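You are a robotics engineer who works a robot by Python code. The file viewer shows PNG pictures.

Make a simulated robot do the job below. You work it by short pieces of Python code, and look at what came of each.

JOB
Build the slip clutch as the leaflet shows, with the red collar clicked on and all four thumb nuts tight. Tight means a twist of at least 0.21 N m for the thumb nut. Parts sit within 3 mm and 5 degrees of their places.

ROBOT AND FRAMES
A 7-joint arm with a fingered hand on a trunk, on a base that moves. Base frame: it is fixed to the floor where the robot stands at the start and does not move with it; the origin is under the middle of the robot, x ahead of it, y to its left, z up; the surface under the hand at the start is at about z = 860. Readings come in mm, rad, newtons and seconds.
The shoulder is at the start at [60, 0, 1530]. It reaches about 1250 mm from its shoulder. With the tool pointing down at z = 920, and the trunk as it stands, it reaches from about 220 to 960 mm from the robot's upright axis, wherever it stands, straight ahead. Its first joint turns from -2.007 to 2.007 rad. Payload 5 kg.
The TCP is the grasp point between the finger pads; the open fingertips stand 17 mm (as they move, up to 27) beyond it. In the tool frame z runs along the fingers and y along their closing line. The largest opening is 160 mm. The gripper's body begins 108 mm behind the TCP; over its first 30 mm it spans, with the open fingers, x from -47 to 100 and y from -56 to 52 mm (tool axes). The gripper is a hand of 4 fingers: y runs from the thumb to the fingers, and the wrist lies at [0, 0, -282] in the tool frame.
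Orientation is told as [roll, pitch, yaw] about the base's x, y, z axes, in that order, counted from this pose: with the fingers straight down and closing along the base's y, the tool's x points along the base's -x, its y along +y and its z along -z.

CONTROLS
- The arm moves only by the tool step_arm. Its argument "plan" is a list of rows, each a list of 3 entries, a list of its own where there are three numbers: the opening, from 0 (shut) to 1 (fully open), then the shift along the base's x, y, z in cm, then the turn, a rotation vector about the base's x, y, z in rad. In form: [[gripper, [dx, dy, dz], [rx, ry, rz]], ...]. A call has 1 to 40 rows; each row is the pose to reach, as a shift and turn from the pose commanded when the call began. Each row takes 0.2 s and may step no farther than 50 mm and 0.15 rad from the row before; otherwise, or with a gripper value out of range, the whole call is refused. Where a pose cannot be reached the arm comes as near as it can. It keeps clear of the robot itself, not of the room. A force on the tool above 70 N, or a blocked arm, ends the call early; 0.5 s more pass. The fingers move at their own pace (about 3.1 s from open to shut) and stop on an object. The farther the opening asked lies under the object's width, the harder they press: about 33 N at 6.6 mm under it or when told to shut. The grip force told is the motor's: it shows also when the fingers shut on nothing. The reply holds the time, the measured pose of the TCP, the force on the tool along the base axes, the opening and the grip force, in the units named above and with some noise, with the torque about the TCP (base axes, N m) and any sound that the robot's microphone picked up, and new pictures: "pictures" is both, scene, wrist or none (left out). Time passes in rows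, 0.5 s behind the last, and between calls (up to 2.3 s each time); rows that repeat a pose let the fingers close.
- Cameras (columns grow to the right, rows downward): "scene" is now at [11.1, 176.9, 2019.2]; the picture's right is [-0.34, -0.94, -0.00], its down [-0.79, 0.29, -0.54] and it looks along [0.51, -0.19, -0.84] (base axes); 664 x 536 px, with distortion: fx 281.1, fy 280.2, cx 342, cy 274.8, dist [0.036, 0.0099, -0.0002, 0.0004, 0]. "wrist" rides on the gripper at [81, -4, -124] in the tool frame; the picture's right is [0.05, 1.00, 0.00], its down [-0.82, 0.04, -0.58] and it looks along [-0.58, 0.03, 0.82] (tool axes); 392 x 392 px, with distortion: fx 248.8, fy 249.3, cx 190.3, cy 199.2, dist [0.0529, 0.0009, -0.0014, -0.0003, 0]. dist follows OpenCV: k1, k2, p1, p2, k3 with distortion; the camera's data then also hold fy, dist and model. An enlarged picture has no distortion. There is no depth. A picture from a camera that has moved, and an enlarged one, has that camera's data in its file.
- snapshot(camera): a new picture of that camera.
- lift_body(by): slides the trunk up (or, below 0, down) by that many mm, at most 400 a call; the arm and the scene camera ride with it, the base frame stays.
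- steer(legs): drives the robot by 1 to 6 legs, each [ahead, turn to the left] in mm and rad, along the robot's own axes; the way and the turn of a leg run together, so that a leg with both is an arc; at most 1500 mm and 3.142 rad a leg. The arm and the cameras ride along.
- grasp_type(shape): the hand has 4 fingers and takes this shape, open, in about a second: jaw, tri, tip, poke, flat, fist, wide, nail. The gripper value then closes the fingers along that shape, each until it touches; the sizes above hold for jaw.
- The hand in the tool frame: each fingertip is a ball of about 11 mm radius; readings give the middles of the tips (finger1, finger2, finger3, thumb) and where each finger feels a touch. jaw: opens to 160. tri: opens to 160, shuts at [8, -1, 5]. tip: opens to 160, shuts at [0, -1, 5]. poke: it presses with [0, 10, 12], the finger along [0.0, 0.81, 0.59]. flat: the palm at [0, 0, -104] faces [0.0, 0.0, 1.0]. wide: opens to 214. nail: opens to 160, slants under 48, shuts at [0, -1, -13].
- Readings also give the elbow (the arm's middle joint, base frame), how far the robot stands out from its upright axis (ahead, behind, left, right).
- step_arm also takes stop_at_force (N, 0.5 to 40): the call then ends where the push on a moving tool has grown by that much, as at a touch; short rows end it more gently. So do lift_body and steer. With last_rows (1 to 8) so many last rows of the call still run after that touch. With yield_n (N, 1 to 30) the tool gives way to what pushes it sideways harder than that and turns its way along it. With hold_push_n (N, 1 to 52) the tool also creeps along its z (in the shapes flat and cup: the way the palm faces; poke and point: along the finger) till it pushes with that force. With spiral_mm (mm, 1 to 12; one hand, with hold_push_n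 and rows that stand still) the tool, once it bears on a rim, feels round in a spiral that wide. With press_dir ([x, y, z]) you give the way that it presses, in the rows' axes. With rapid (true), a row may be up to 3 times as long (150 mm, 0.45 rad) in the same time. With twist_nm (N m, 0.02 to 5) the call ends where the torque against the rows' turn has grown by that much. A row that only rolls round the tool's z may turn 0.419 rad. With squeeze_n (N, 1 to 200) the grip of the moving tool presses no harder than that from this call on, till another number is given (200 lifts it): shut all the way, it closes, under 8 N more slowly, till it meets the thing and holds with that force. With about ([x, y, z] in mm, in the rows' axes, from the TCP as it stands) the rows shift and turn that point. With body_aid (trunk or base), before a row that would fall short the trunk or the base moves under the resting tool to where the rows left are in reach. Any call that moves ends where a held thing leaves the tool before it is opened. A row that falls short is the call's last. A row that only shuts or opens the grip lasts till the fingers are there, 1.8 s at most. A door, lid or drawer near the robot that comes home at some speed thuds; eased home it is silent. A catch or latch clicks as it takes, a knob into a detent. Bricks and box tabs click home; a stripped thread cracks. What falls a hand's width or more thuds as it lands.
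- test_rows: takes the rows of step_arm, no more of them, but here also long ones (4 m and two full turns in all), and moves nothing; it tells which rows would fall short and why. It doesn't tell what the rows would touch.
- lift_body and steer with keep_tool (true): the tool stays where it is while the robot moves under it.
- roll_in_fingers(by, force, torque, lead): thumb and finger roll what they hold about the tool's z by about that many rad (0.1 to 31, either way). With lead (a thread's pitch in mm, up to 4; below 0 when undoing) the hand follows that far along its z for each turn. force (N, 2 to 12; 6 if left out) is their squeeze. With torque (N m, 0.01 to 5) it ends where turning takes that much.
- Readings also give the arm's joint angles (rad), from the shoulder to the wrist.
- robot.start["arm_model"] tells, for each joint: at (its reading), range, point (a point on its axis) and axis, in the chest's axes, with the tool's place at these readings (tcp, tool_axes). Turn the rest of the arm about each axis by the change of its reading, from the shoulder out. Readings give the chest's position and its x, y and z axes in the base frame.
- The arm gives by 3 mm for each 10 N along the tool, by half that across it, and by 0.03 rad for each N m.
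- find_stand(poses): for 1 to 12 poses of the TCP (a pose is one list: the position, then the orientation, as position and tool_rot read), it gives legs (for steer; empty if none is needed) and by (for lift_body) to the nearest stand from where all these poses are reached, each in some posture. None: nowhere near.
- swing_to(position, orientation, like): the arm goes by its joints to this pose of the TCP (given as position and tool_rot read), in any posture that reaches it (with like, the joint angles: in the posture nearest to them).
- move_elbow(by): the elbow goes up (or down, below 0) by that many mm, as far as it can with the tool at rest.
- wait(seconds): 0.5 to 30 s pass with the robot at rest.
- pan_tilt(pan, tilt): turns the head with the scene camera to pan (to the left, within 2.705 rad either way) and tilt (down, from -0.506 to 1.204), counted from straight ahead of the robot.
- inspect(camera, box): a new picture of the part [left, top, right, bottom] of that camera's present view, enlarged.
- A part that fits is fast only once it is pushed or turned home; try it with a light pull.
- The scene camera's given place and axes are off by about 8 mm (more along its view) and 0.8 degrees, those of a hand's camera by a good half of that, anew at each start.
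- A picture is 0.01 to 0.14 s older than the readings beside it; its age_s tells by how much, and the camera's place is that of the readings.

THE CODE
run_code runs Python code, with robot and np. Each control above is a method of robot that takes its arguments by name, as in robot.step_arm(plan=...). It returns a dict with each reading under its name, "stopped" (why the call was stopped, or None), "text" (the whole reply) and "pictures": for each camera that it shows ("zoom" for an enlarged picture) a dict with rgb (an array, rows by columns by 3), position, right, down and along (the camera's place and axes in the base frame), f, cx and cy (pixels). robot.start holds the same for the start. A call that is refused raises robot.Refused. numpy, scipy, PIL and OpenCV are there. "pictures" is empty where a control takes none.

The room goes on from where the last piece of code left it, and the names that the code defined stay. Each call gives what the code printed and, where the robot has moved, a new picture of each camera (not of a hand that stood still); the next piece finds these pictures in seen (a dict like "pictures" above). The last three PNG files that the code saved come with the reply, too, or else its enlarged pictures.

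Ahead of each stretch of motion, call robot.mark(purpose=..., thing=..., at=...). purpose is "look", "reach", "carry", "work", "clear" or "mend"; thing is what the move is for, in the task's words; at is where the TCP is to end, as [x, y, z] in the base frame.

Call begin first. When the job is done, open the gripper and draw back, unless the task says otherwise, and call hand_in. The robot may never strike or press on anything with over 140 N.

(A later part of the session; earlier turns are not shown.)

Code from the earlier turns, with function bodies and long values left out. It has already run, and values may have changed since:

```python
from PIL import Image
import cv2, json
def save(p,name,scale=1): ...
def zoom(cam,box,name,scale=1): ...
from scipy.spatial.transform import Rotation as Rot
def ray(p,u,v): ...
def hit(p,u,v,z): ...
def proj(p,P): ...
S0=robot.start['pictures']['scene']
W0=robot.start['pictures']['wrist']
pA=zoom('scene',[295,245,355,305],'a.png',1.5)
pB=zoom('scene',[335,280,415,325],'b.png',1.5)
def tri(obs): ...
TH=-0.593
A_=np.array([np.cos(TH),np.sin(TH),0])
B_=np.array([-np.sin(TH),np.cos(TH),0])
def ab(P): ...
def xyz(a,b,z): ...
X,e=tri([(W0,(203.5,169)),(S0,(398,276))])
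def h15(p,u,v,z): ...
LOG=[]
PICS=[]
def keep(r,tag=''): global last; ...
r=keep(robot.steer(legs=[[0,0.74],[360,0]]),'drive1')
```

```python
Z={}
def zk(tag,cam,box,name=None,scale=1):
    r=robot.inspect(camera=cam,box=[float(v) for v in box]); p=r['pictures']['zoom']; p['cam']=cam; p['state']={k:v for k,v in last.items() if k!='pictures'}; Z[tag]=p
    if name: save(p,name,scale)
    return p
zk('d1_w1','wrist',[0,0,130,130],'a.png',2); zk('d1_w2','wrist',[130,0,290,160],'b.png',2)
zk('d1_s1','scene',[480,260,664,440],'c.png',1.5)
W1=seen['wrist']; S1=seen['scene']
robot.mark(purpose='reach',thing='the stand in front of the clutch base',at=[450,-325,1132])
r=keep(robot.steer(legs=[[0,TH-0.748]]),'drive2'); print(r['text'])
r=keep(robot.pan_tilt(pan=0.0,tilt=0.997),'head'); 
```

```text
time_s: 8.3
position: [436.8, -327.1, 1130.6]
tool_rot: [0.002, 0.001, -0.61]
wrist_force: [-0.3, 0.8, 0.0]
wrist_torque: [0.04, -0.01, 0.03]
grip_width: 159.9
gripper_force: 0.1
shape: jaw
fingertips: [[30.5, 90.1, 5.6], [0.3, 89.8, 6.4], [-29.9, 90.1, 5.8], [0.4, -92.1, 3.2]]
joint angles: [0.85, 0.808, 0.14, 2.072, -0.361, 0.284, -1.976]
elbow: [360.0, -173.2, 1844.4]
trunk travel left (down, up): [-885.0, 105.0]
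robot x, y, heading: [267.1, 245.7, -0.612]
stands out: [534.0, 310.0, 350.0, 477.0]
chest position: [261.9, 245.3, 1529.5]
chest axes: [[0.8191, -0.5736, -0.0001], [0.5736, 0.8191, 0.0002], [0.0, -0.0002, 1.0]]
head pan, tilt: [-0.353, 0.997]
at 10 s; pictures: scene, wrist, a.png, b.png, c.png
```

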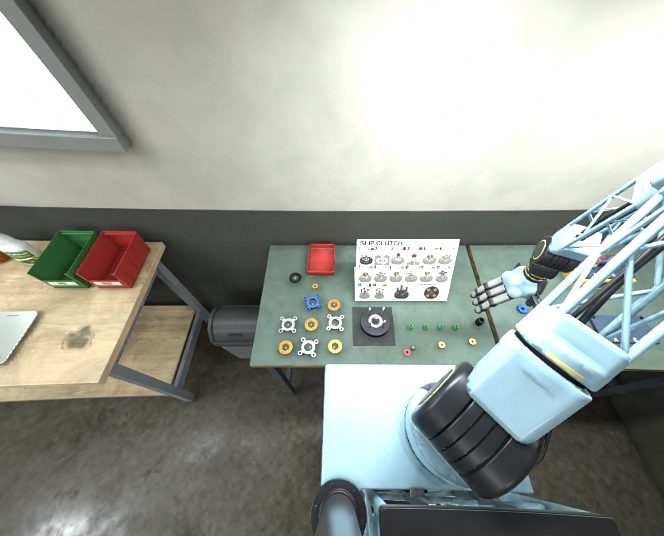

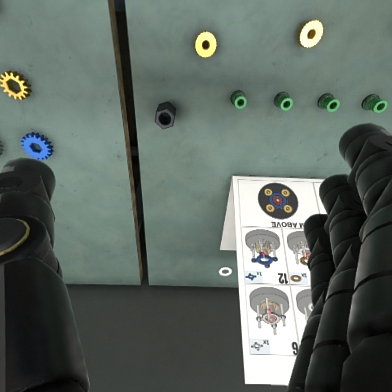

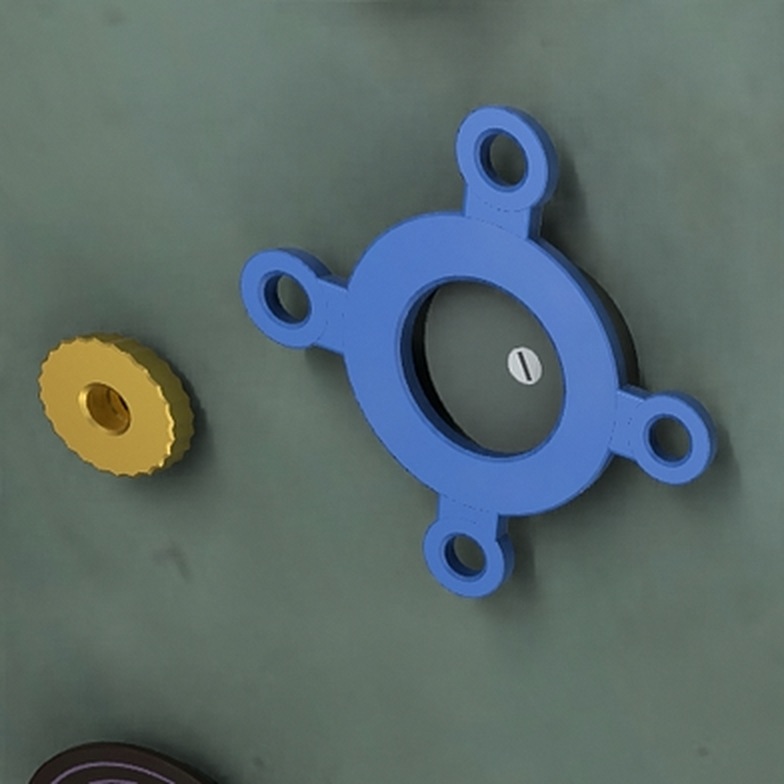

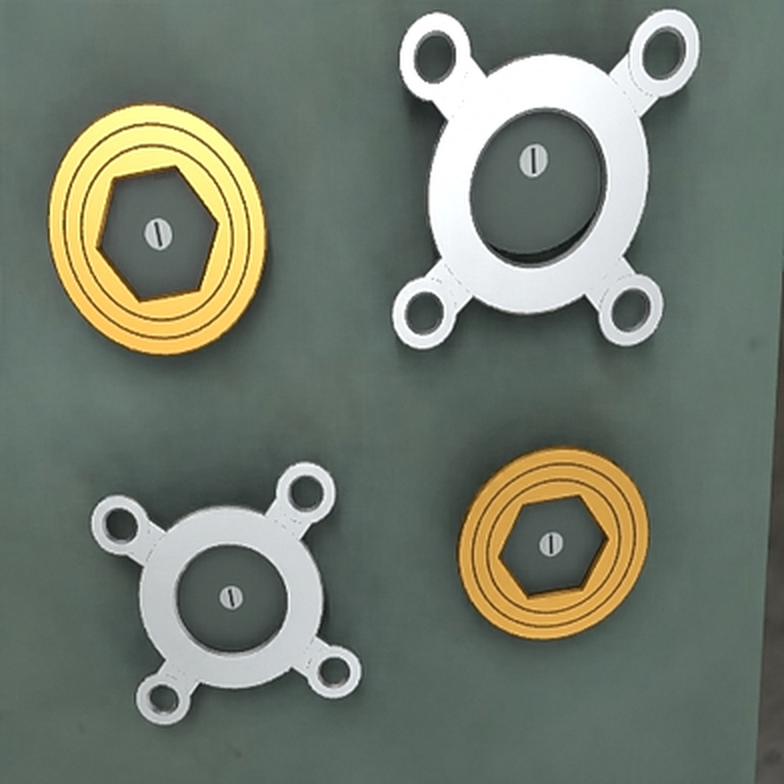

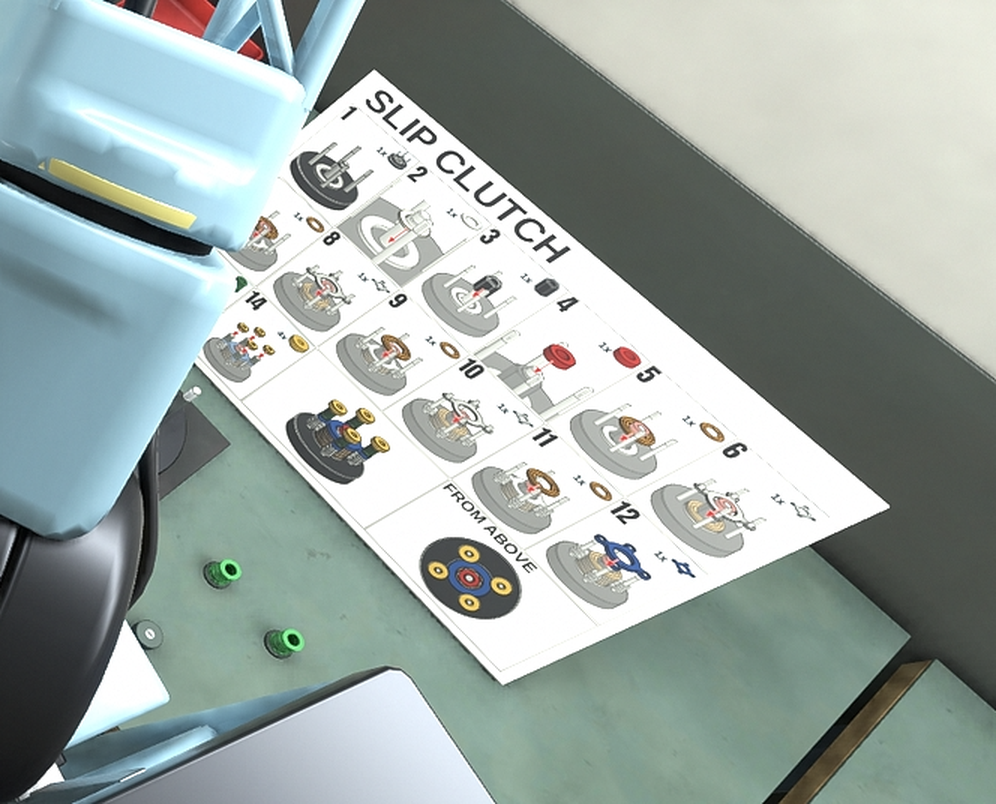

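```python
W2=seen['wrist']; S2=seen['scene']
zk('s2_wall','scene',[160,235,290,340],'a.png',1.5)
zk('w2_wash','wrist',[170,215,290,335],'b.png',2)
zk('s2_mid','scene',[345,280,500,370],'c.png',1.5)
print({k:v for k,v in W2.items() if k!='rgb'}); print({k:v for k,v in S2.items() if k!='rgb'})
print(last['text'])
```

```text
{'position': array([ 367.6, -285. , 1256.6]), 'right': array([0.53, 0.85, 0.  ]), 'down': array([ 0.69, -0.43,  0.58]), 'along': array([ 0.49, -0.31, -0.82]), 'f': 248.8, 'cx': 190.3, 'cy': 199.2, 'fy': 249.3, 'dist': array([ 0.05,  0.  , -0.  , -0.  ,  0.  ]), 'model': 'radial', 'age_s': 0.041}
{'position': array([ 391.9,  402.3, 2019.2]), 'right': array([-0.57, -0.82, -0.  ]), 'down': array([-0.69,  0.48, -0.54]), 'along': array([ 0.45, -0.31, -0.84]), 'f': 281.1, 'cx': 342.0, 'cy': 274.8, 'fy': 280.2, 'dist': array([ 0.04,  0.01, -0.  ,  0.  ,  0.  ]), 'model': 'radial', 'age_s': 0.038}
time_s: 9.5
position: [437.3, -326.9, 1130.7]
tool_rot: [0.001, 0.0, -0.609]
wrist_force: [1.0, -0.2, -0.6]
wrist_torque: [-0.01, 0.02, 0.0]
grip_width: 159.9
gripper_force: 0.0
shape: jaw
fingertips: [[30.5, 90.1, 5.6], [0.3, 89.8, 6.4], [-29.9, 90.1, 5.8], [0.4, -92.1, 3.2]]
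joint angles: [0.848, 0.808, 0.138, 2.072, -0.361, 0.284, -1.976]
elbow: [359.6, -176.3, 1844.4]
trunk travel left (down, up): [-885.0, 105.0]
robot x, y, heading: [267.1, 245.7, -0.61]
stands out: [534.0, 310.0, 350.0, 477.0]
chest position: [262.0, 245.3, 1529.5]
chest axes: [[0.8198, -0.5727, -0.0001], [0.5727, 0.8198, 0.0001], [0.0, -0.0001, 1.0]]
head pan, tilt: [0.0, 0.997]
at 10 s; pictures: a.png, b.png, c.png
```

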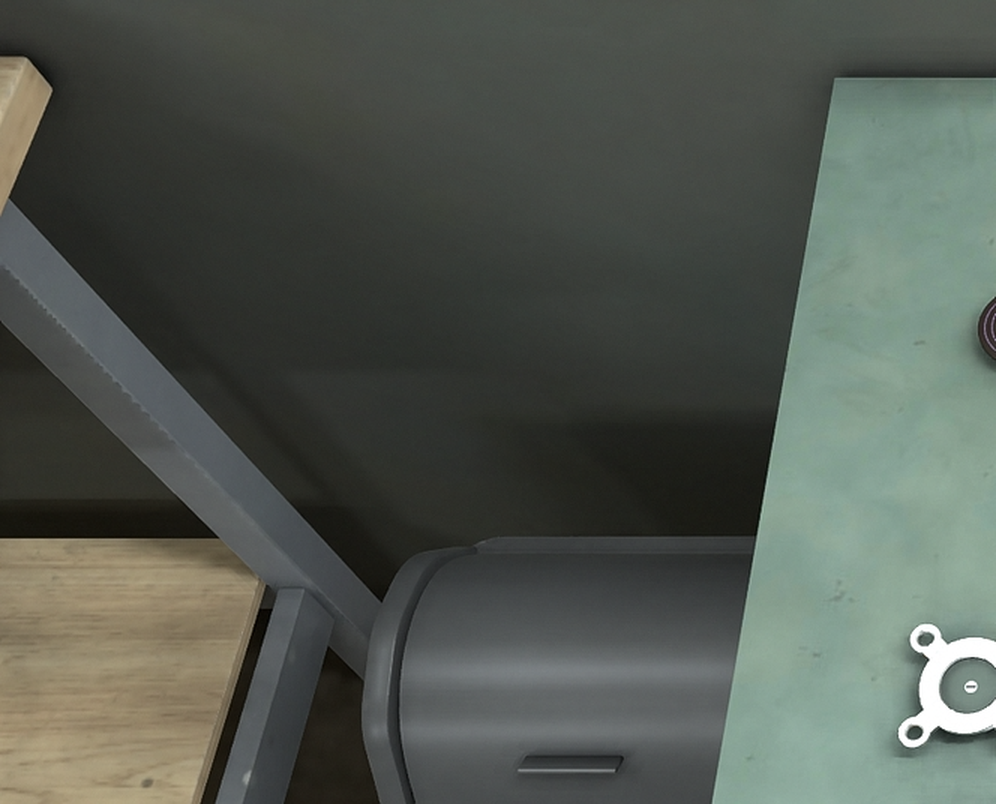

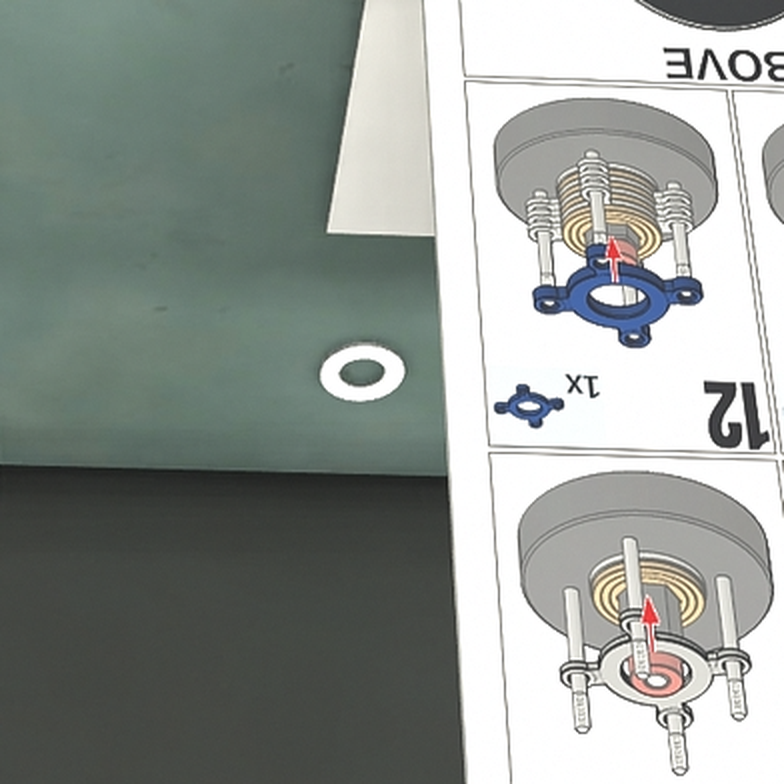

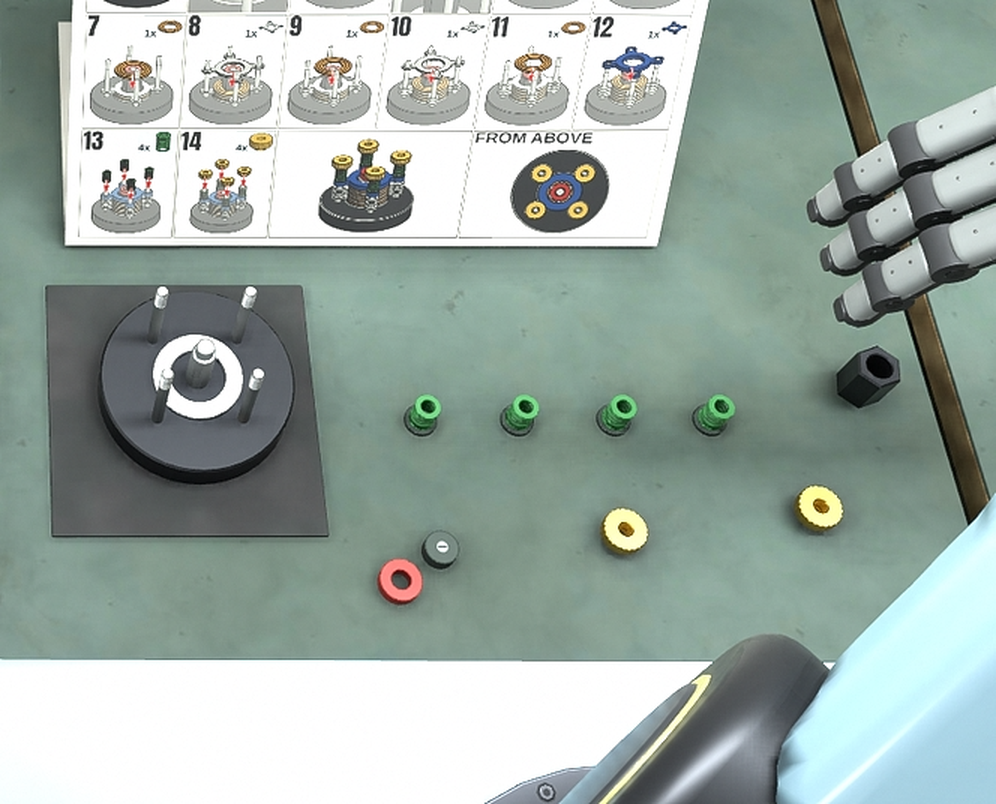

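```python
from scipy.optimize import least_squares
from scipy.ndimage import map_coordinates, gaussian_filter, gaussian_filter1d
np.set_printoptions(precision=3,suppress=True,linewidth=160)
def samp(p,uv,sig=0.7):
    key='_g%.1f'%sig
    if key not in p: p[key]=np.stack([gaussian_filter(p['rgb'][...,c].astype(float),sig) for c in range(3)],-1)
    g=p[key]
    return np.stack([map_coordinates(g[...,c],[uv[:,1],uv[:,0]],order=1,mode='nearest') for c in range(3)],-1)
def edgepts(p,C,R,w,angs=None,mode='any',n=41,thr=0):
    if angs is None: angs=np.linspace(0,2*np.pi,72,endpoint=False)
    rs=np.linspace(R-w,R+w,n); out=[]
    H,Wd=p['rgb'].shape[:2]
    for t in angs:
        d=np.array([np.cos(t),np.sin(t),0]); P=np.array(C)+rs[:,None]*d
        uv=proj(p,P)
        if uv.min()<1 or uv[:,0].max()>Wd-2 or uv[:,1].max()>H-2: continue
        s=samp(p,uv); g=np.gradient(s,axis=0)
        if mode=='any': m=np.linalg.norm(g,axis=1)
        elif mode=='fall': m=-g.sum(1)
        elif mode=='rise': m=g.sum(1)
        elif mode=='dark': m=-s.sum(1); m=m-m.min()
        else: m=-(g@np.array(mode,float))
        m=gaussian_filter1d(m,1.0)
        i=int(np.argmax(m[1:-1]))+1
        if i in(1,n-2) or m[i]<=thr: continue
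        den=m[i-1]-2*m[i]+m[i+1]; o=0.5*(m[i-1]-m[i+1])/den if den<0 else 0
        out.append(np.array(C)+(rs[i]+o*(rs[1]-rs[0]))*d)
    return np.array(out)
def fitc(p,C,R,ws=(4,2,1.2),mode='any',angs=None,fixR=False):
    C=np.array(C,float)
    for w in ws:
        E=edgepts(p,C,R,w,angs,mode)
        if len(E)<6: return None
        f=(lambda x:np.linalg.norm(E[:,:2]-x[:2],axis=1)-(R if fixR else x[2]))
        s=least_squares(f,[C[0],C[1],R],loss='cauchy',f_scale=w/6)
        C[:2]=s.x[:2]; R=R if fixR else s.x[2]
    return dict(C=C,R=R,mad=float(np.median(np.abs(s.fun))),n=len(E),uv=proj(p,C)[0],E=E)
obs=[]
def addc(name,p,cam,uv,z,R,mode='any',ws=(4,2.5,2)):
    f=fitc(p,hit(p,*uv,z),R,ws,mode)
    print(name,cam,ab(f['C']),'R %.2f mad %.2f n %d'%(f['R'],f['mad'],f['n']))
    obs.append((name,cam,p,f['uv']))
Y=(1,1,-1);G=(-0.3,1,-0.3)
addc('washer',W0,'w',(137,256),862,14,'fall',(6,5,5)); addc('washer',Z['w2_wash'],'w',(181,186),862,14,'fall')
addc('nut1',W0,'w',(262,33),872,14,'fall'); addc('nut2',W0,'w',(334,91),872,14,'fall')
addc('nut1',W2,'w',(206,44),872,14,'fall'); addc('nut2',W2,'w',(312,33),872,14,'fall')
addc('nut1',pB,'s',(886/1.5,541/1.5),872,14,'fall');addc('nut2',pB,'s',(522/1.5,494/1.5),872,14,'fall')
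q=Z['s2_mid']
addc('nut1',q,'s',(821/1.5,507/1.5),872,14,'fall');addc('nut2',q,'s',(626/1.5,530/1.5),872,14,'fall')
for n,u0,u2,s0,s2 in [('sp4',(256,106),(240,101),(769,336),(721,407)),('sp3',(286,133),(286,103),(595,296),(623,407)),('sp2',(313,157),(332,104),(422,256),(525,407)),('sp1',None,(379,105),(251,217),(427,407))]:
    if u0: addc(n,W0,'w',u0,885,8.5,'fall',(3,2,2))
    addc(n,W2,'w',u2,885,8.5,'fall',(3,2,2)); addc(n,pB,'s',np.array(s0)/1.5,885,8.5,'fall',(3,2,2)); addc(n,q,'s',np.array(s2)/1.5,885,8.5,'fall',(3,2,2))
zk('s2_left','scene',[270,270,350,365],'a.png',1.5)
zk('s2_base','scene',[345,295,415,355],'b.png',1.5)
zk('w2_hub','wrist',[130,80,200,150],'c.png',2)
```

```text
washer w [953.288  69.1   862.   ] R 15.67 mad 0.33 n 72
washer w [955.093  70.393 862.   ] R 15.74 mad 0.10 n 72
nut1 w [489.972 -10.662 872.   ] R 13.57 mad 0.18 n 72
nut2 w [476.372 120.625 872.   ] R 13.52 mad 0.22 n 72
nut1 w [490.481 -10.392 872.   ] R 13.54 mad 0.14 n 72
nut2 w [476.944 121.582 872.   ] R 13.63 mad 0.20 n 72
nut1 s [500.349   3.2   872.   ] R 13.45 mad 0.14 n 72
nut2 s [487.503 133.291 872.   ] R 13.50 mad 0.15 n 72
nut1 s [501.801   1.661 872.   ] R 13.53 mad 0.20 n 72
nut2 s [488.704 131.133 872.   ] R 13.49 mad 0.16 n 72
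sp4 w [555.695  42.747 885.   ] R 8.19 mad 0.21 n 72
sp4 w [556.162  43.421 885.   ] R 8.24 mad 0.19 n 72
sp4 s [564.917  56.538 885.   ] R 8.30 mad 0.09 n 72
sp4 s [566.127  55.14  885.   ] R 8.21 mad 0.18 n 72
sp3 w [556.563 108.244 885.   ] R 8.31 mad 0.21 n 72
sp3 w [556.868 109.147 885.   ] R 8.23 mad 0.18 n 72
sp3 s [566.113 121.505 885.   ] R 8.30 mad 0.08 n 72
sp3 s [567.225 119.859 885.   ] R 8.17 mad 0.17 n 72
sp2 w [557.115 173.236 885.   ] R 8.43 mad 0.36 n 72
sp2 w [557.993 174.694 885.   ] R 8.24 mad 0.31 n 72
sp2 s [567.328 186.577 885.   ] R 8.29 mad 0.07 n 72
sp2 s [568.269 184.53  885.   ] R 8.17 mad 0.15 n 72
sp1 w [558.68  240.132 885.   ] R 8.19 mad 0.29 n 72
sp1 s [568.557 251.701 885.   ] R 8.29 mad 0.09 n 72
sp1 s [569.325 249.392 885.   ] R 8.17 mad 0.13 n 72
at 10 s; pictures: a.png, b.png, c.png
```

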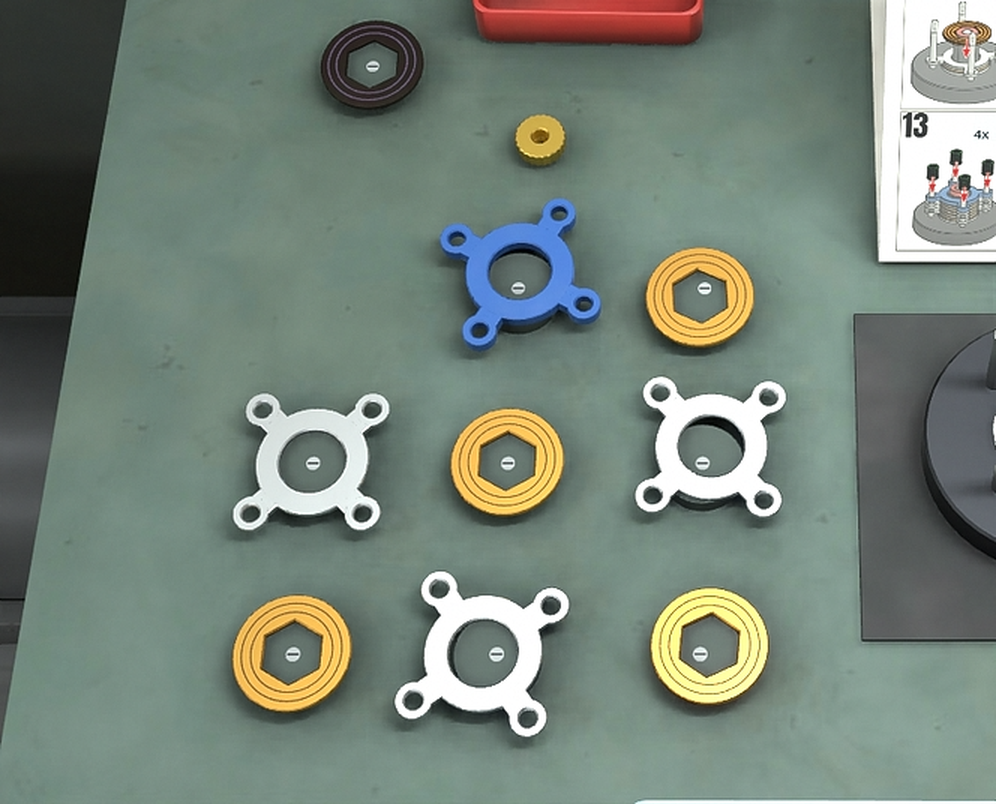

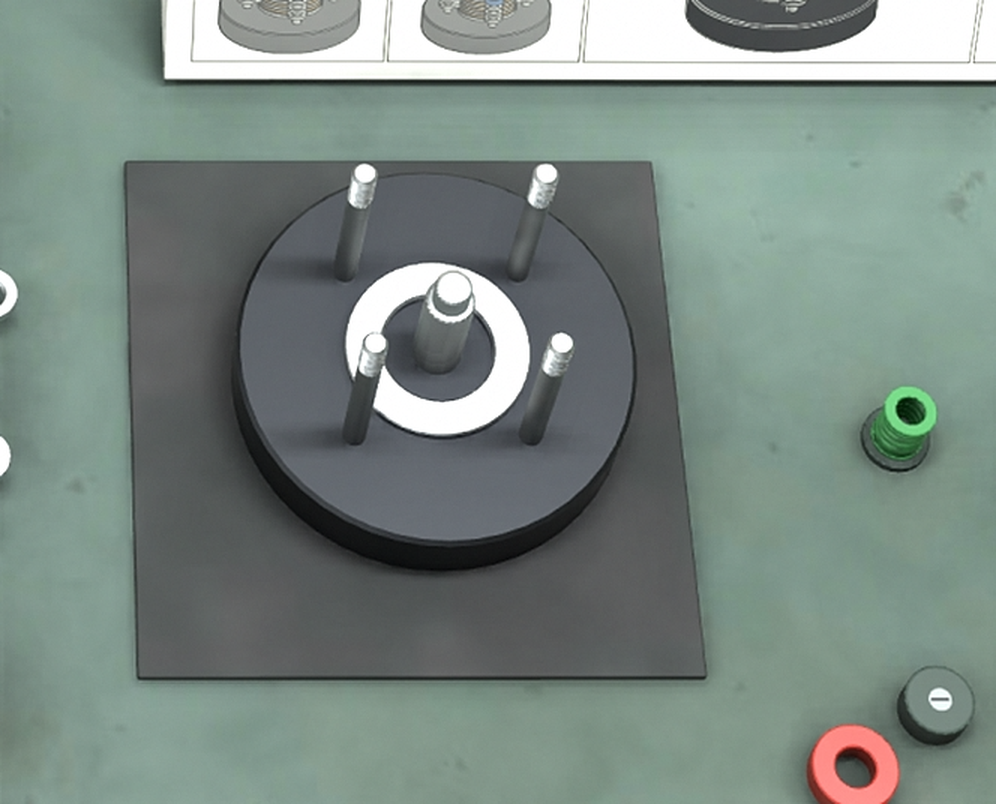

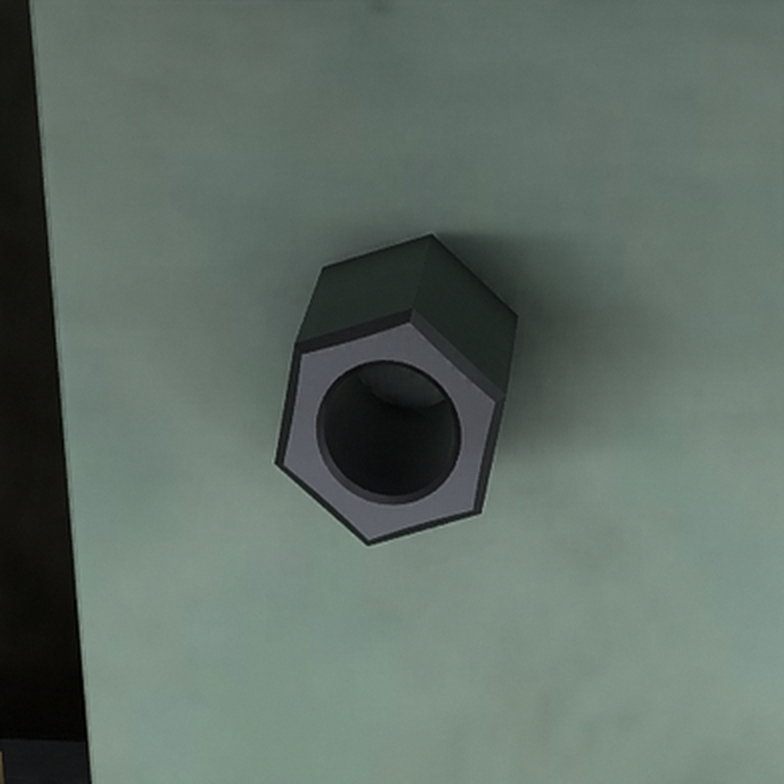

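```python
q=Z['s2_left']
for n,uv in dict(scB=(518,288),scD4=(704,288),scP1=(313,463),scD3=(507,463),scP3=(702,463),scD1=(293,654),scP2=(497,654),scD2=(699,654),scK=(373,67)).items():
    addc(n,q,'s',np.array(uv)/1.5,872,3.3,'fall',(1.5,1.2))
addc('scB',Z['d1_w1'],'w',(525/2,366/2),872,3.3,'fall',(1.5,1.2))
for n,uv in dict(scD3=(159,234),scP2=(533,161),scP1=(231,598),scD1=(551,544)).items(): addc(n,Z['d1_w2'],'w',np.array(uv)/2,872,3.3,'fall',(1.5,1.2))
addc('scD4',pA,'s',(116/1.5,152/1.5),872,3.3,'fall',(1.5,1.2));addc('scP3',pA,'s',(23/1.5,366/1.5),872,3.3,'fall',(1.5,1.2))
addc('scW',pB,'s',(193/1.5,444/1.5),872,3.3,'fall',(1.5,1.2));addc('scW',Z['s2_base'],'s',(940/1.5,699/1.5),872,3.3,'fall',(1.5,1.2))
for i,(u0,u2) in enumerate([((434,231),(365,173)),((592,266),(546,173)),((547,400),(561,342)),((385,363),(375,342))]):
    obs.append(('st%d'%i,'s',pA,np.array(u0)/1.5)); obs.append(('st%d'%i,'s',Z['s2_base'],np.array(u2)/1.5))
obs.append(('shaft','s',pA,np.array((492,351))/1.5)); obs.append(('shaft','s',Z['s2_base'],np.array((453,286))/1.5))
obs.append(('leafTR','w',W0,np.array((131.5,369))));obs.append(('leafTR','w',W2,np.array((245,384.))));obs.append(('leafTR','s',Z['d1_s1'],np.array((890,507))/1.5))
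MOUNT={'w':np.zeros(6),'s':np.zeros(6)}
def corr(p,cam,m=None,extra=None):
    m=MOUNT[cam] if m is None else m
    R=np.stack([p['right'],p['down'],p['along']],1).astype(float)
    U,_,Vt=np.linalg.svd(R);R=U@Vt
    pos=np.array(p['position'],float)+R@m[:3]; R2=R@Rot.from_rotvec(m[3:]).as_matrix()
    if extra is not None: pos=pos+extra[:3]; R2=Rot.from_rotvec(extra[3:]).as_matrix()@R2
    q=dict(p); q.update(position=pos,right=R2[:,0],down=R2[:,1],along=R2[:,2]); return q
def BA(obs,zprior={},verbose=True,init={}):
    names=sorted({o[0] for o in obs}); ni={n:i for i,n in enumerate(names)}
    keys=sorted({tuple(np.round(o[2]['position'],0)) for o in obs}); ki={k:i for i,k in enumerate(keys)}
    X0=np.array([init[n] if n in init else hit(corr(*[ (o[2],o[1]) for o in obs if o[0]==n][0]),*[o[3] for o in obs if o[0]==n][0],zprior.get(n,(875,))[0]) for n in names])
    rays=[]
    for n,cam,p,uv in obs:
        o,d=ray(p,*uv); R=np.stack([p['right'],p['down'],p['along']],1).astype(float);U,_,Vt=np.linalg.svd(R);R=U@Vt
        dc=np.linalg.solve(np.stack([p['right'],p['down'],p['along']],1),d)
        rays.append((ni[n],cam,o,R,dc[:2]/dc[2],ki[tuple(np.round(p['position'],0))],max(0.25/p['f'],0.0003 if cam=='s' else 0.0006)))
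    def un(x): return {'w':x[:6],'s':x[6:12]},x[12:12+3*len(names)].reshape(-1,3),x[12+3*len(names):].reshape(-1,6)
    def f(x):
        M,X,E=un(x); r=[]
        Rm={c:Rot.from_rotvec(M[c][3:]).as_matrix() for c in M}; Re=Rot.from_rotvec(E[:,3:]).as_matrix()
        for i,cam,o,R,xy,k,s in rays:
            c=(Re[k]@R@Rm[cam]).T@(X[i]-(o+R@M[cam][:3]+E[k,:3])); r+=list((c[:2]/c[2]-xy)/s)
        r+=list(M['w']/[3,3,4,.006,.006,.006])+list(M['s']/[6,6,9,.01,.01,.01])+list((E/[.35,.35,.35,.001,.001,.001]).ravel())
        for n in names:
            z,s=zprior.get(n,(880,300)); r.append((X[ni[n],2]-z)/s)
        return np.array(r)
    x0=np.r_[MOUNT['w'],MOUNT['s'],X0.ravel(),np.zeros(6*len(keys))]
    s=least_squares(f,x0,loss='soft_l1',f_scale=2,x_scale=np.r_[[1,1,1,.002,.002,.002]*2,np.ones(X0.size),[1,1,1,.002,.002,.002]*len(keys)])
    M,X,E=un(s.x); cov=np.linalg.pinv(s.jac.T@s.jac); sd=np.sqrt(np.diag(cov))
    if verbose:
        print('wrist',M['w'][:3],M['w'][3:]*1000,'sd',sd[:3],sd[3:6]*1000);print('scene',M['s'][:3],M['s'][3:]*1000,'sd',sd[6:9],sd[9:12]*1000)
        for i,n in enumerate(names): print(n,ab(X[i]).round(1),sd[12+3*i:15+3*i].round(1))
        res=np.linalg.norm(s.fun[:2*len(obs)].reshape(-1,2),axis=1); print('res',np.sqrt((res**2).mean()),[(obs[i][0],obs[i][1],round(res[i],1)) for i in np.argsort(-res)[:5]])
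    return M,dict(zip(names,X))
M,PT=BA(obs,{'washer':(862,4),'leafTR':(1120,100)})
```

```text
scB s [687.023 677.987 872.   ] R 3.59 mad 0.11 n 72
scD4 s [685.318 577.834 872.   ] R 3.60 mad 0.11 n 72
scP1 s [588.024 779.561 872.   ] R 3.57 mad 0.10 n 72
scD3 s [586.349 679.271 872.   ] R 3.56 mad 0.10 n 72
scP3 s [584.713 579.021 872.   ] R 3.57 mad 0.08 n 72
scD1 s [487.524 780.699 872.   ] R 3.53 mad 0.10 n 72
scP2 s [485.906 680.432 872.   ] R 3.56 mad 0.08 n 72
scD2 s [484.344 580.326 872.   ] R 3.62 mad 0.10 n 72
scK s [829.689 766.791 872.   ] R 3.65 mad 0.14 n 72
scB w [676.101 667.116 872.   ] R 3.58 mad 0.04 n 72
scD3 w [575.271 668.226 872.   ] R 3.59 mad 0.03 n 72
scP2 w [474.566 669.372 872.   ] R 3.60 mad 0.03 n 72
scP1 w [576.468 768.774 872.   ] R 3.59 mad 0.07 n 72
scD1 w [475.851 769.902 872.   ] R 3.56 mad 0.07 n 72
scD4 s [685.709 582.255 872.   ] R 3.65 mad 0.12 n 72
scP3 s [584.829 583.408 872.   ] R 3.62 mad 0.08 n 72
scW s [477.841 252.828 872.   ] R 3.61 mad 0.06 n 72
scW s [478.694 250.944 872.   ] R 3.58 mad 0.05 n 72
wrist [ 0.909 -1.404  1.335] [-4.882 -2.074 -0.558] sd [1.51  2.204 2.469] [3.683 3.715 2.403]
scene [ 1.154  0.47  -6.668] [-7.06   6.562 -4.646] sd [4.289 4.568 3.202] [3.721 3.293 1.911]
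leafTR [ 833.8   50.3 1129.1] [2.4 1.4 3. ]
nut1 [491.7 -10.4 874.3] [1.1 1.1 3.2]
nut2 [478.3 119.9 874. ] [1.1 1.  3.1]
scB [676.5 668.5 870. ] [3.2 1.9 8.1]
scD1 [476.2 771.1 871.5] [1.3 1.3 3.6]
scD2 [470.8 570.4 880. ] [ 84.2  50.8 300. ]
scD3 [575.3 669.6 871.4] [1.4 1.2 4.4]
scD4 [674.4 568.1 871.5] [2.  1.6 4.3]
scK [812.2 755.4 880. ] [185.5  60.6 300. ]
scP1 [576.6 769.9 871.5] [1.6 1.4 3.9]
scP2 [474.9 670.8 871.4] [1.2 1.1 3.7]
scP3 [573.8 569.3 871.8] [1.9 1.4 4.2]
scW [468.9 239.6 871.8] [1.1 1.1 3.4]
shaft [581.1 390.3 937.6] [1.5 1.3 3.6]
sp1 [559.5 238.5 885.2] [1.2 1.1 3.2]
sp2 [558.6 173.3 885.4] [1.2 1.1 3.1]
sp3 [557.7 108.3 885.6] [1.1 1.1 3.1]
sp4 [556.8  43.1 885.6] [1.1 1.1 3.2]
st0 [609.3 418.  961. ] [1.6 1.3 3.7]
st1 [608.8 361.4 960.6] [1.5 1.3 3.6]
st2 [552.4 362.1 960.1] [1.4 1.2 3.5]
st3 [552.7 418.9 961.1] [1.5 1.2 3.6]
washer [954.5  69.8 863.5] [4.1 2.1 3.3]
res 0.3298485352499718 [('washer', 'w', np.float64(1.0)), ('leafTR', 'w', np.float64(0.6)), ('sp2', 'w', np.float64(0.6)), ('st3', 's', np.float64(0.6)), ('washer', 'w', np.float64(0.6))]
at 10 s; pictures: none, as the robot has not moved
```

```python
MOUNT.update(M)
AM=robot.start['arm_model']
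def fk(q,st):
    T=np.eye(4); pts=[];axs=[]
    for i in range(7):
        pt=np.array(AM['point'][i]);ax=np.array(AM['axis'][i])
        pts.append((T@np.r_[pt,1])[:3]);axs.append(T[:3,:3]@ax)
        R=Rot.from_rotvec(ax*(q[i]-AM['at'][i])).as_matrix();Ti=np.eye(4);Ti[:3,:3]=R;Ti[:3,3]=pt-R@pt;T=T@Ti
    C=np.array(st['chest axes']).T;c=np.array(st['chest position'])
    return [c+C@x for x in pts],[C@x for x in axs],c+C@(T@np.r_[AM['tcp'],1])[:3],C@T[:3,:3]@np.array(AM['tool_axes']).T
pts,axs,tcp,Rt=fk(last['joint angles'],last)
p=zk('s2_hand','scene',[465,205,615,325]); pc=corr(p,'s')
im=cv2.resize(p['rgb'],None,fx=1.5,fy=1.5,interpolation=cv2.INTER_CUBIC)
def draw(im,pc,P,s=1.5,col=(255,0,0),closed=False,th=1):
    uv=(proj(pc,P)+0.5)*s-0.5; cv2.polylines(im,[np.round(uv*16).astype(np.int32)],closed,col,th,cv2.LINE_AA,4)
def circ(C,R,n=(0,0,1),N=60):
    n=np.array(n,float);n/=np.linalg.norm(n);u=np.cross(n,[0.3,0.8,0.1]);u/=np.linalg.norm(u);v=np.cross(n,u);t=np.linspace(0,2*np.pi,N)
    return np.array(C)+R*(np.cos(t)[:,None]*u+np.sin(t)[:,None]*v)
for s in(-45,45): draw(im,pc,circ(pts[5]+s*axs[5],45,axs[5]))
draw(im,pc,[pts[3],pts[5],tcp],col=(255,255,0))
Image.fromarray(im).save('a.png')
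# dado line
def dado(p,cols,v0,v1):
    out=[]
    for u in cols:
        g=p['rgb'][:,u-1:u+2].astype(float).mean((1,2)); a=v0(u)-12;b=v0(u)+12
        d=-np.diff(g[a:b]); i=np.argmax(d); w=d[max(i-2,0):i+3].clip(0); v=a+0.5+(np.arange(max(i-2,0),max(i-2,0)+len(w))@w)/w.sum(); out.append((u,v))
    return out
DL=[(corr(S0,'s'),dado(S0,range(150,430,20),lambda u:int(147+(u-150)*0.165),0)),(corr(S2,'s'),dado(S2,range(150,540,20),lambda u:209,0))]
def wallfit():
    def f(x):
        r=[]
        for pc,uvs in DL:
            for uv in uvs:
                P=ab(hit(pc,*uv,x[1])); r.append(P[0]-x[0]-x[2]*(P[1]-70))
        return r
    s=least_squares(f,[1030,1100,0.014],loss='cauchy'); print('wall',s.x,np.median(np.abs(s.fun)))
wallfit()
w=corr(Z['w2_wash'],'w'); print('table back',ab(hit(w,200/2,469/2,860)),'foot',ab(hit(w,328/2,233/2,862)))
```

```text
wall [1020.625 1107.67     0.013] 0.38335988599475024
table back [1020.524   13.825  860.   ] foot [883.102  50.24  862.   ]
at 10 s; pictures: a.png
```

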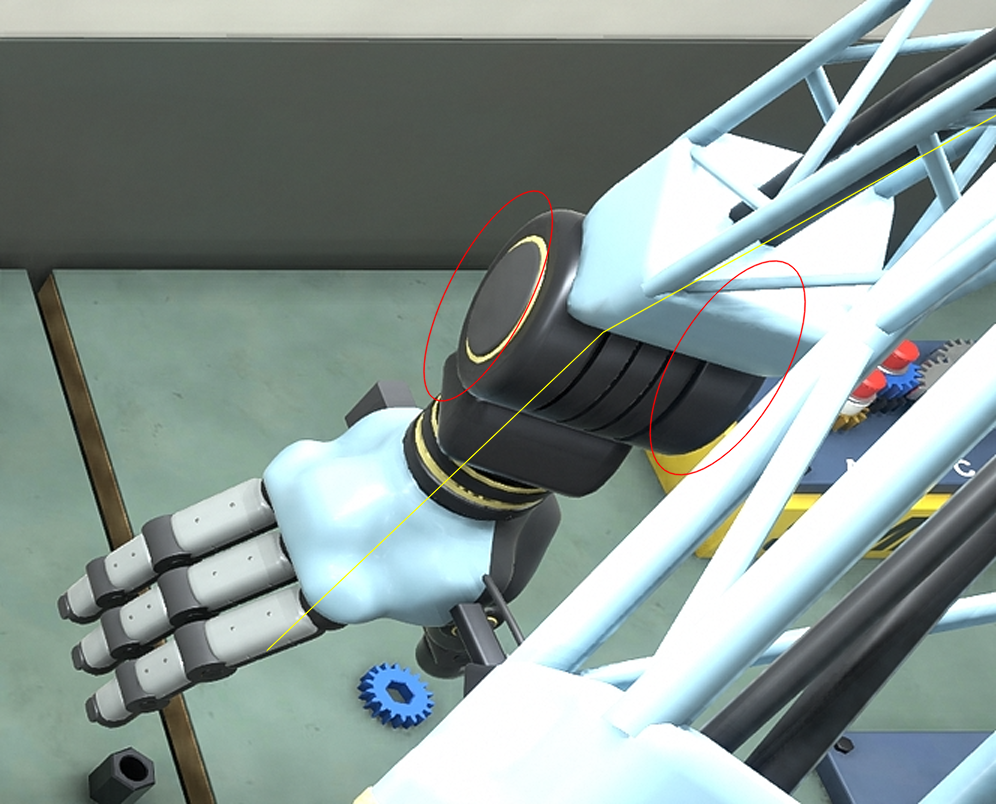

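```python
R0=np.diag([-1.,1,-1])
def Rtool(rpy): return Rot.from_euler('xyz',rpy).as_matrix()@R0
def Rd(yaw_deg,lean_deg=0):
    # yaw in the table frame; lean>0 takes the wrist toward the tool's +x
    return Rot.from_euler('z',TH+np.radians(yaw_deg)).as_matrix()@Rot.from_euler('y',-np.radians(lean_deg)).as_matrix()@R0
def cur(): return np.array(last['position'],float),Rtool(last['tool_rot'])
CMD={'p':None,'R':None,'g':1.0}
def sync(): CMD['p'],CMD['R']=cur()
def mkrows(wps,v=42,w=0.135,blend=40,acc=3,gend=0.8):
    # wps: list of (pos,R,grip); rows flow through rounded corners with eased ends
    P=[CMD['p']]+[np.array(x[0],float) for x in wps]; Rs=[CMD['R']]
    for x in wps: Rs.append(Rs[-1] if x[1] is None else x[1])
    G=[CMD['g']]
    for x in wps: G.append(G[-1] if x[2] is None else x[2])
    rv=[Rot.from_matrix(R@CMD['R'].T).as_rotvec() for R in Rs]
    V=[np.r_[p-P[0],r,g] for p,r,g in zip(P,rv,G)]
    pts=[V[0]]
    for i in range(1,len(V)-1):
        l0=np.linalg.norm((V[i]-V[i-1])[:3])+1e-6;l1=np.linalg.norm((V[i+1]-V[i])[:3])+1e-6
        a=V[i]+(V[i-1]-V[i])*min(blend/l0,0.5);b=V[i]+(V[i+1]-V[i])*min(blend/l1,0.5)
        for t in np.linspace(0,1,12): pts.append((1-t)**2*a+2*t*(1-t)*V[i]+t*t*b)
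    pts.append(V[-1]);pts=np.array(pts);d=np.diff(pts,axis=0)
    L=np.r_[0,np.cumsum(np.maximum.reduce([np.linalg.norm(d[:,:3],axis=1)/v,np.linalg.norm(d[:,3:6],axis=1)/w,np.abs(d[:,6])/0.07,np.full(len(d),1e-9)]))]
    n=1
    while True:
        sp=np.minimum.reduce([np.ones(n),np.arange(1,n+1)/acc,np.arange(n,0,-1)/acc])
        if sp.sum()>=L[-1]: break
        n+=1
    s=np.cumsum(sp)/sp.sum()*L[-1]
    Q=np.stack([np.interp(s,L,pts[:,k]) for k in range(7)],1)
    return [[float(np.clip(q[6],0,1)),[float(x) for x in q[:3]/10],[float(x) for x in q[3:6]]] for q in Q]
def show(r):
    R=Rtool(r['tool_rot']); y=R[:,1]; yaw=np.degrees(np.arctan2(-y@A_,y@B_))
    print('t %.1f'%r['time_s'],'stop:',r['stopped'],'| ab',ab(r['position']).round(1),'yaw %.1f'%yaw,'zaxis',ab(R[:,2]).round(3),'F',ab(r['wrist_force']).round(1),'T',ab(r['wrist_torque']).round(2),'w',r['grip_width'],'gf',r['gripper_force'],'q',np.round(r['joint angles'],2),'elbow',ab(r['elbow']).round(0))
    known=('time_s','position','tool_rot','wrist_force','wrist_torque','grip_width','gripper_force','shape','joint angles','elbow','trunk travel','robot x','stands out','chest','head pan')
    for l in r['text'].split('\n'):
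        if not l.startswith(known): print('   ',l)
def run(rows,tag='',**kw):
    r=keep(robot.step_arm(plan=rows,**kw),tag)
    if r['stopped'] or any(k in kw for k in('hold_push_n','yield_n')): sync()
    else:
        CMD['p']=CMD['p']+np.array(rows[-1][1])*10; CMD['R']=Rot.from_rotvec(rows[-1][2]).as_matrix()@CMD['R']
    CMD['g']=rows[-1][0]; show(r); return r
def go(wps,tag='',v=42,w=0.135,blend=40,acc=3,**kw): return run(mkrows(wps,v,w,blend,acc),tag,**kw)
def mark(p,t,at): robot.mark(purpose=p,thing=t,at=[float(x) for x in at])
mark('reach','white washer',last['position'])
r=keep(robot.lift_body(by=-280,keep_tool=True),'lift'); show(r); print(r['chest position'])
r=keep(robot.grasp_type(shape='nail'),'nail'); show(r)
sync()
print(robot.test_rows(plan=mkrows([(xyz(880,-60,1030),Rd(70),0.5)]))['text'])
print(robot.test_rows(plan=mkrows([(xyz(880,-60,1030),Rd(70),0.5),(xyz(945,70,930),Rd(0,4),0.3),(xyz(954,70,866),Rd(0,4),0.3)]))['text'])
```

```text
t 14.2 stop: None | ab [ 545.   -27.5 1131. ] yaw -1.1 zaxis [ 0.     0.001 -1.   ] F [0.4 0.6 1.3] T [ 0.02 -0.01  0.  ] w 159.9 gf 0.1 q [ 1.04  0.34  0.36  2.04 -0.17  0.78 -2.15] elbow [ 257.  178. 1712.]
    fingertips: [[30.5, 90.1, 5.6], [0.3, 89.8, 6.4], [-29.9, 90.1, 5.8], [0.4, -92.1, 3.2]]
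[263.2, 244.4, 1252.8]
t 15.1 stop: None | ab [ 545.   -27.3 1130.7] yaw -1.0 zaxis [-0.001 -0.001 -1.   ] F [0.1 0.2 0.7] T [-0.01  0.02  0.  ] w 159.9 gf 0.3 q [ 1.04  0.34  0.36  2.04 -0.17  0.78 -2.15] elbow [ 257.  178. 1712.]
    fingertips: [[29.9, 121.8, -11.8], [0.3, 89.8, 6.4], [-29.8, 122.1, -12.0], [-0.6, -93.2, 3.9]]
every row is in reach
fingertips at the last pose, as now bent (base frame): [[600.0, -461.0, 1043.0], [643.0, -469.0, 1025.0], [649.0, -426.0, 1043.0], [751.0, -617.0, 1026.0]]
every row is in reach
fingertips at the last pose, as now bent (base frame): [[873.0, -357.0, 877.0], [881.0, -401.0, 861.0], [922.0, -391.0, 881.0], [778.0, -553.0, 862.0]]
at 15 s; pictures: scene, wrist
```

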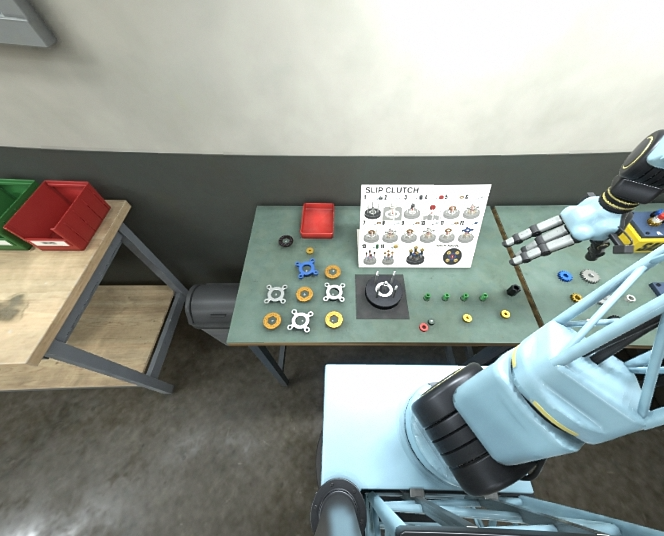

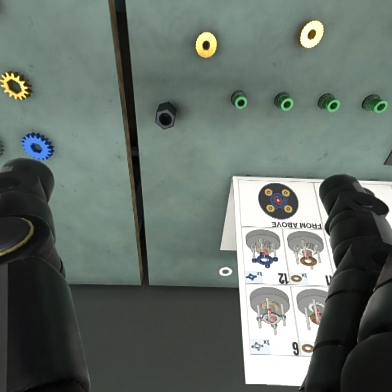

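```python
S3=seen['scene']
DL.append((corr(S3,'s'),dado(S3,range(150,540,20),lambda u:154,0))); wallfit()
zk('s3_base','scene',[345,255,435,330],'a.png',1.5); zk('s3_mid','scene',[412,270,527,345],'b.png',1.5); zk('s3_left','scene',[250,235,360,340],'c.png',1.5)
def handsph(g,shape='nail'):
    w=g*80; S=[]
    def seg(a,b,r,n=6):
        for t in np.linspace(0,1,n): S.append(np.r_[np.array(a)*(1-t)+np.array(b)*t,r])
    for x in(-30,30): seg((x,40,-100),(x,122,-12),13)
    seg((0,40,-100),(0,max(w+10,50),-45),13);seg((0,max(w+10,50),-45),(0,w+11,5),12)
    seg((0,-45,-110),(0,-max(w+15,50),-45),14);seg((0,-max(w+15,50),-45),(0,-w-12,5),12)
    for x in(-25,25):
        for y in(-30,28):
            for z in(-125,-155): S.append([x,y,z,27])
    S.append([81,-4,-124,24]);seg((0,0,-170),(0,0,-250),45,4);S.append([0,0,-282,56])
    return np.array(S,float)
def clear(P,R,g):
    S=handsph(g);C=np.array([ab(P+R@s[:3]) for s in S]);r=S[:,3]
    a0=np.array([688.,860]);a1=np.array([834.,1129]);d=a1-a0
    az=C[:,[0,2]]-np.c_[0.014*(C[:,1]-50),np.zeros(len(C))]
    t=np.clip((az-a0)@d/(d@d),0,1);dd=np.linalg.norm(az-(a0+t[:,None]*d),axis=1)
    db=np.maximum(np.maximum(50-C[:,1],C[:,1]-472),0)
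    return (np.hypot(dd,db)-r).min(),(1021+0.014*(C[:,1]-70)-C[:,0]-r).min(),(C[:,2]-r-860).min()
def check(rows,p0=None,Rr=None):
    p0=CMD['p'] if p0 is None else p0; Rr=CMD['R'] if Rr is None else Rr
    c=np.array([clear(p0+np.array(x[1])*10,Rot.from_rotvec(x[2]).as_matrix()@Rr,x[0]) for x in rows])
    print('rows',len(rows),'min clear leaflet/wall/table',c.min(0).round(0),'at',c.argmin(0)); return c
c=check(mkrows([(xyz(880,-60,1010),Rd(70),0.3)])); print(c[:,0].round(0))
c=check(mkrows([(xyz(890,-70,1010),Rd(70),0.3),(xyz(925,20,950),Rd(25,3),0.3),(xyz(950,70,915),Rd(0,4),0.3),(xyz(954,70,880),Rd(0,4),0.3)])); print(c[:,0].round(0),c[:,1].round(0))
```

```text
wall [1027.862 1100.888    0.013] 0.775502691977267
rows 12 min clear leaflet/wall/table [ 23.  76. 133.] at [10 11 11]
[212. 198. 176. 155. 130. 103.  80.  62.  40.  23.  23.  27.]
rows 21 min clear leaflet/wall/table [19. 23.  3.] at [10 20 20]
[212. 197. 175. 153. 130. 103.  81.  60.  39.  26.  19.  30.  24.  35.  34.  32.  39.  36.  43.  53.  49.] [407. 384. 348. 312. 276. 240. 205. 171. 137. 104.  70.  55.  50.  45.  42.  38.  35.  32.  28.  25.  23.]
at 15 s; pictures: a.png, b.png, c.png
```

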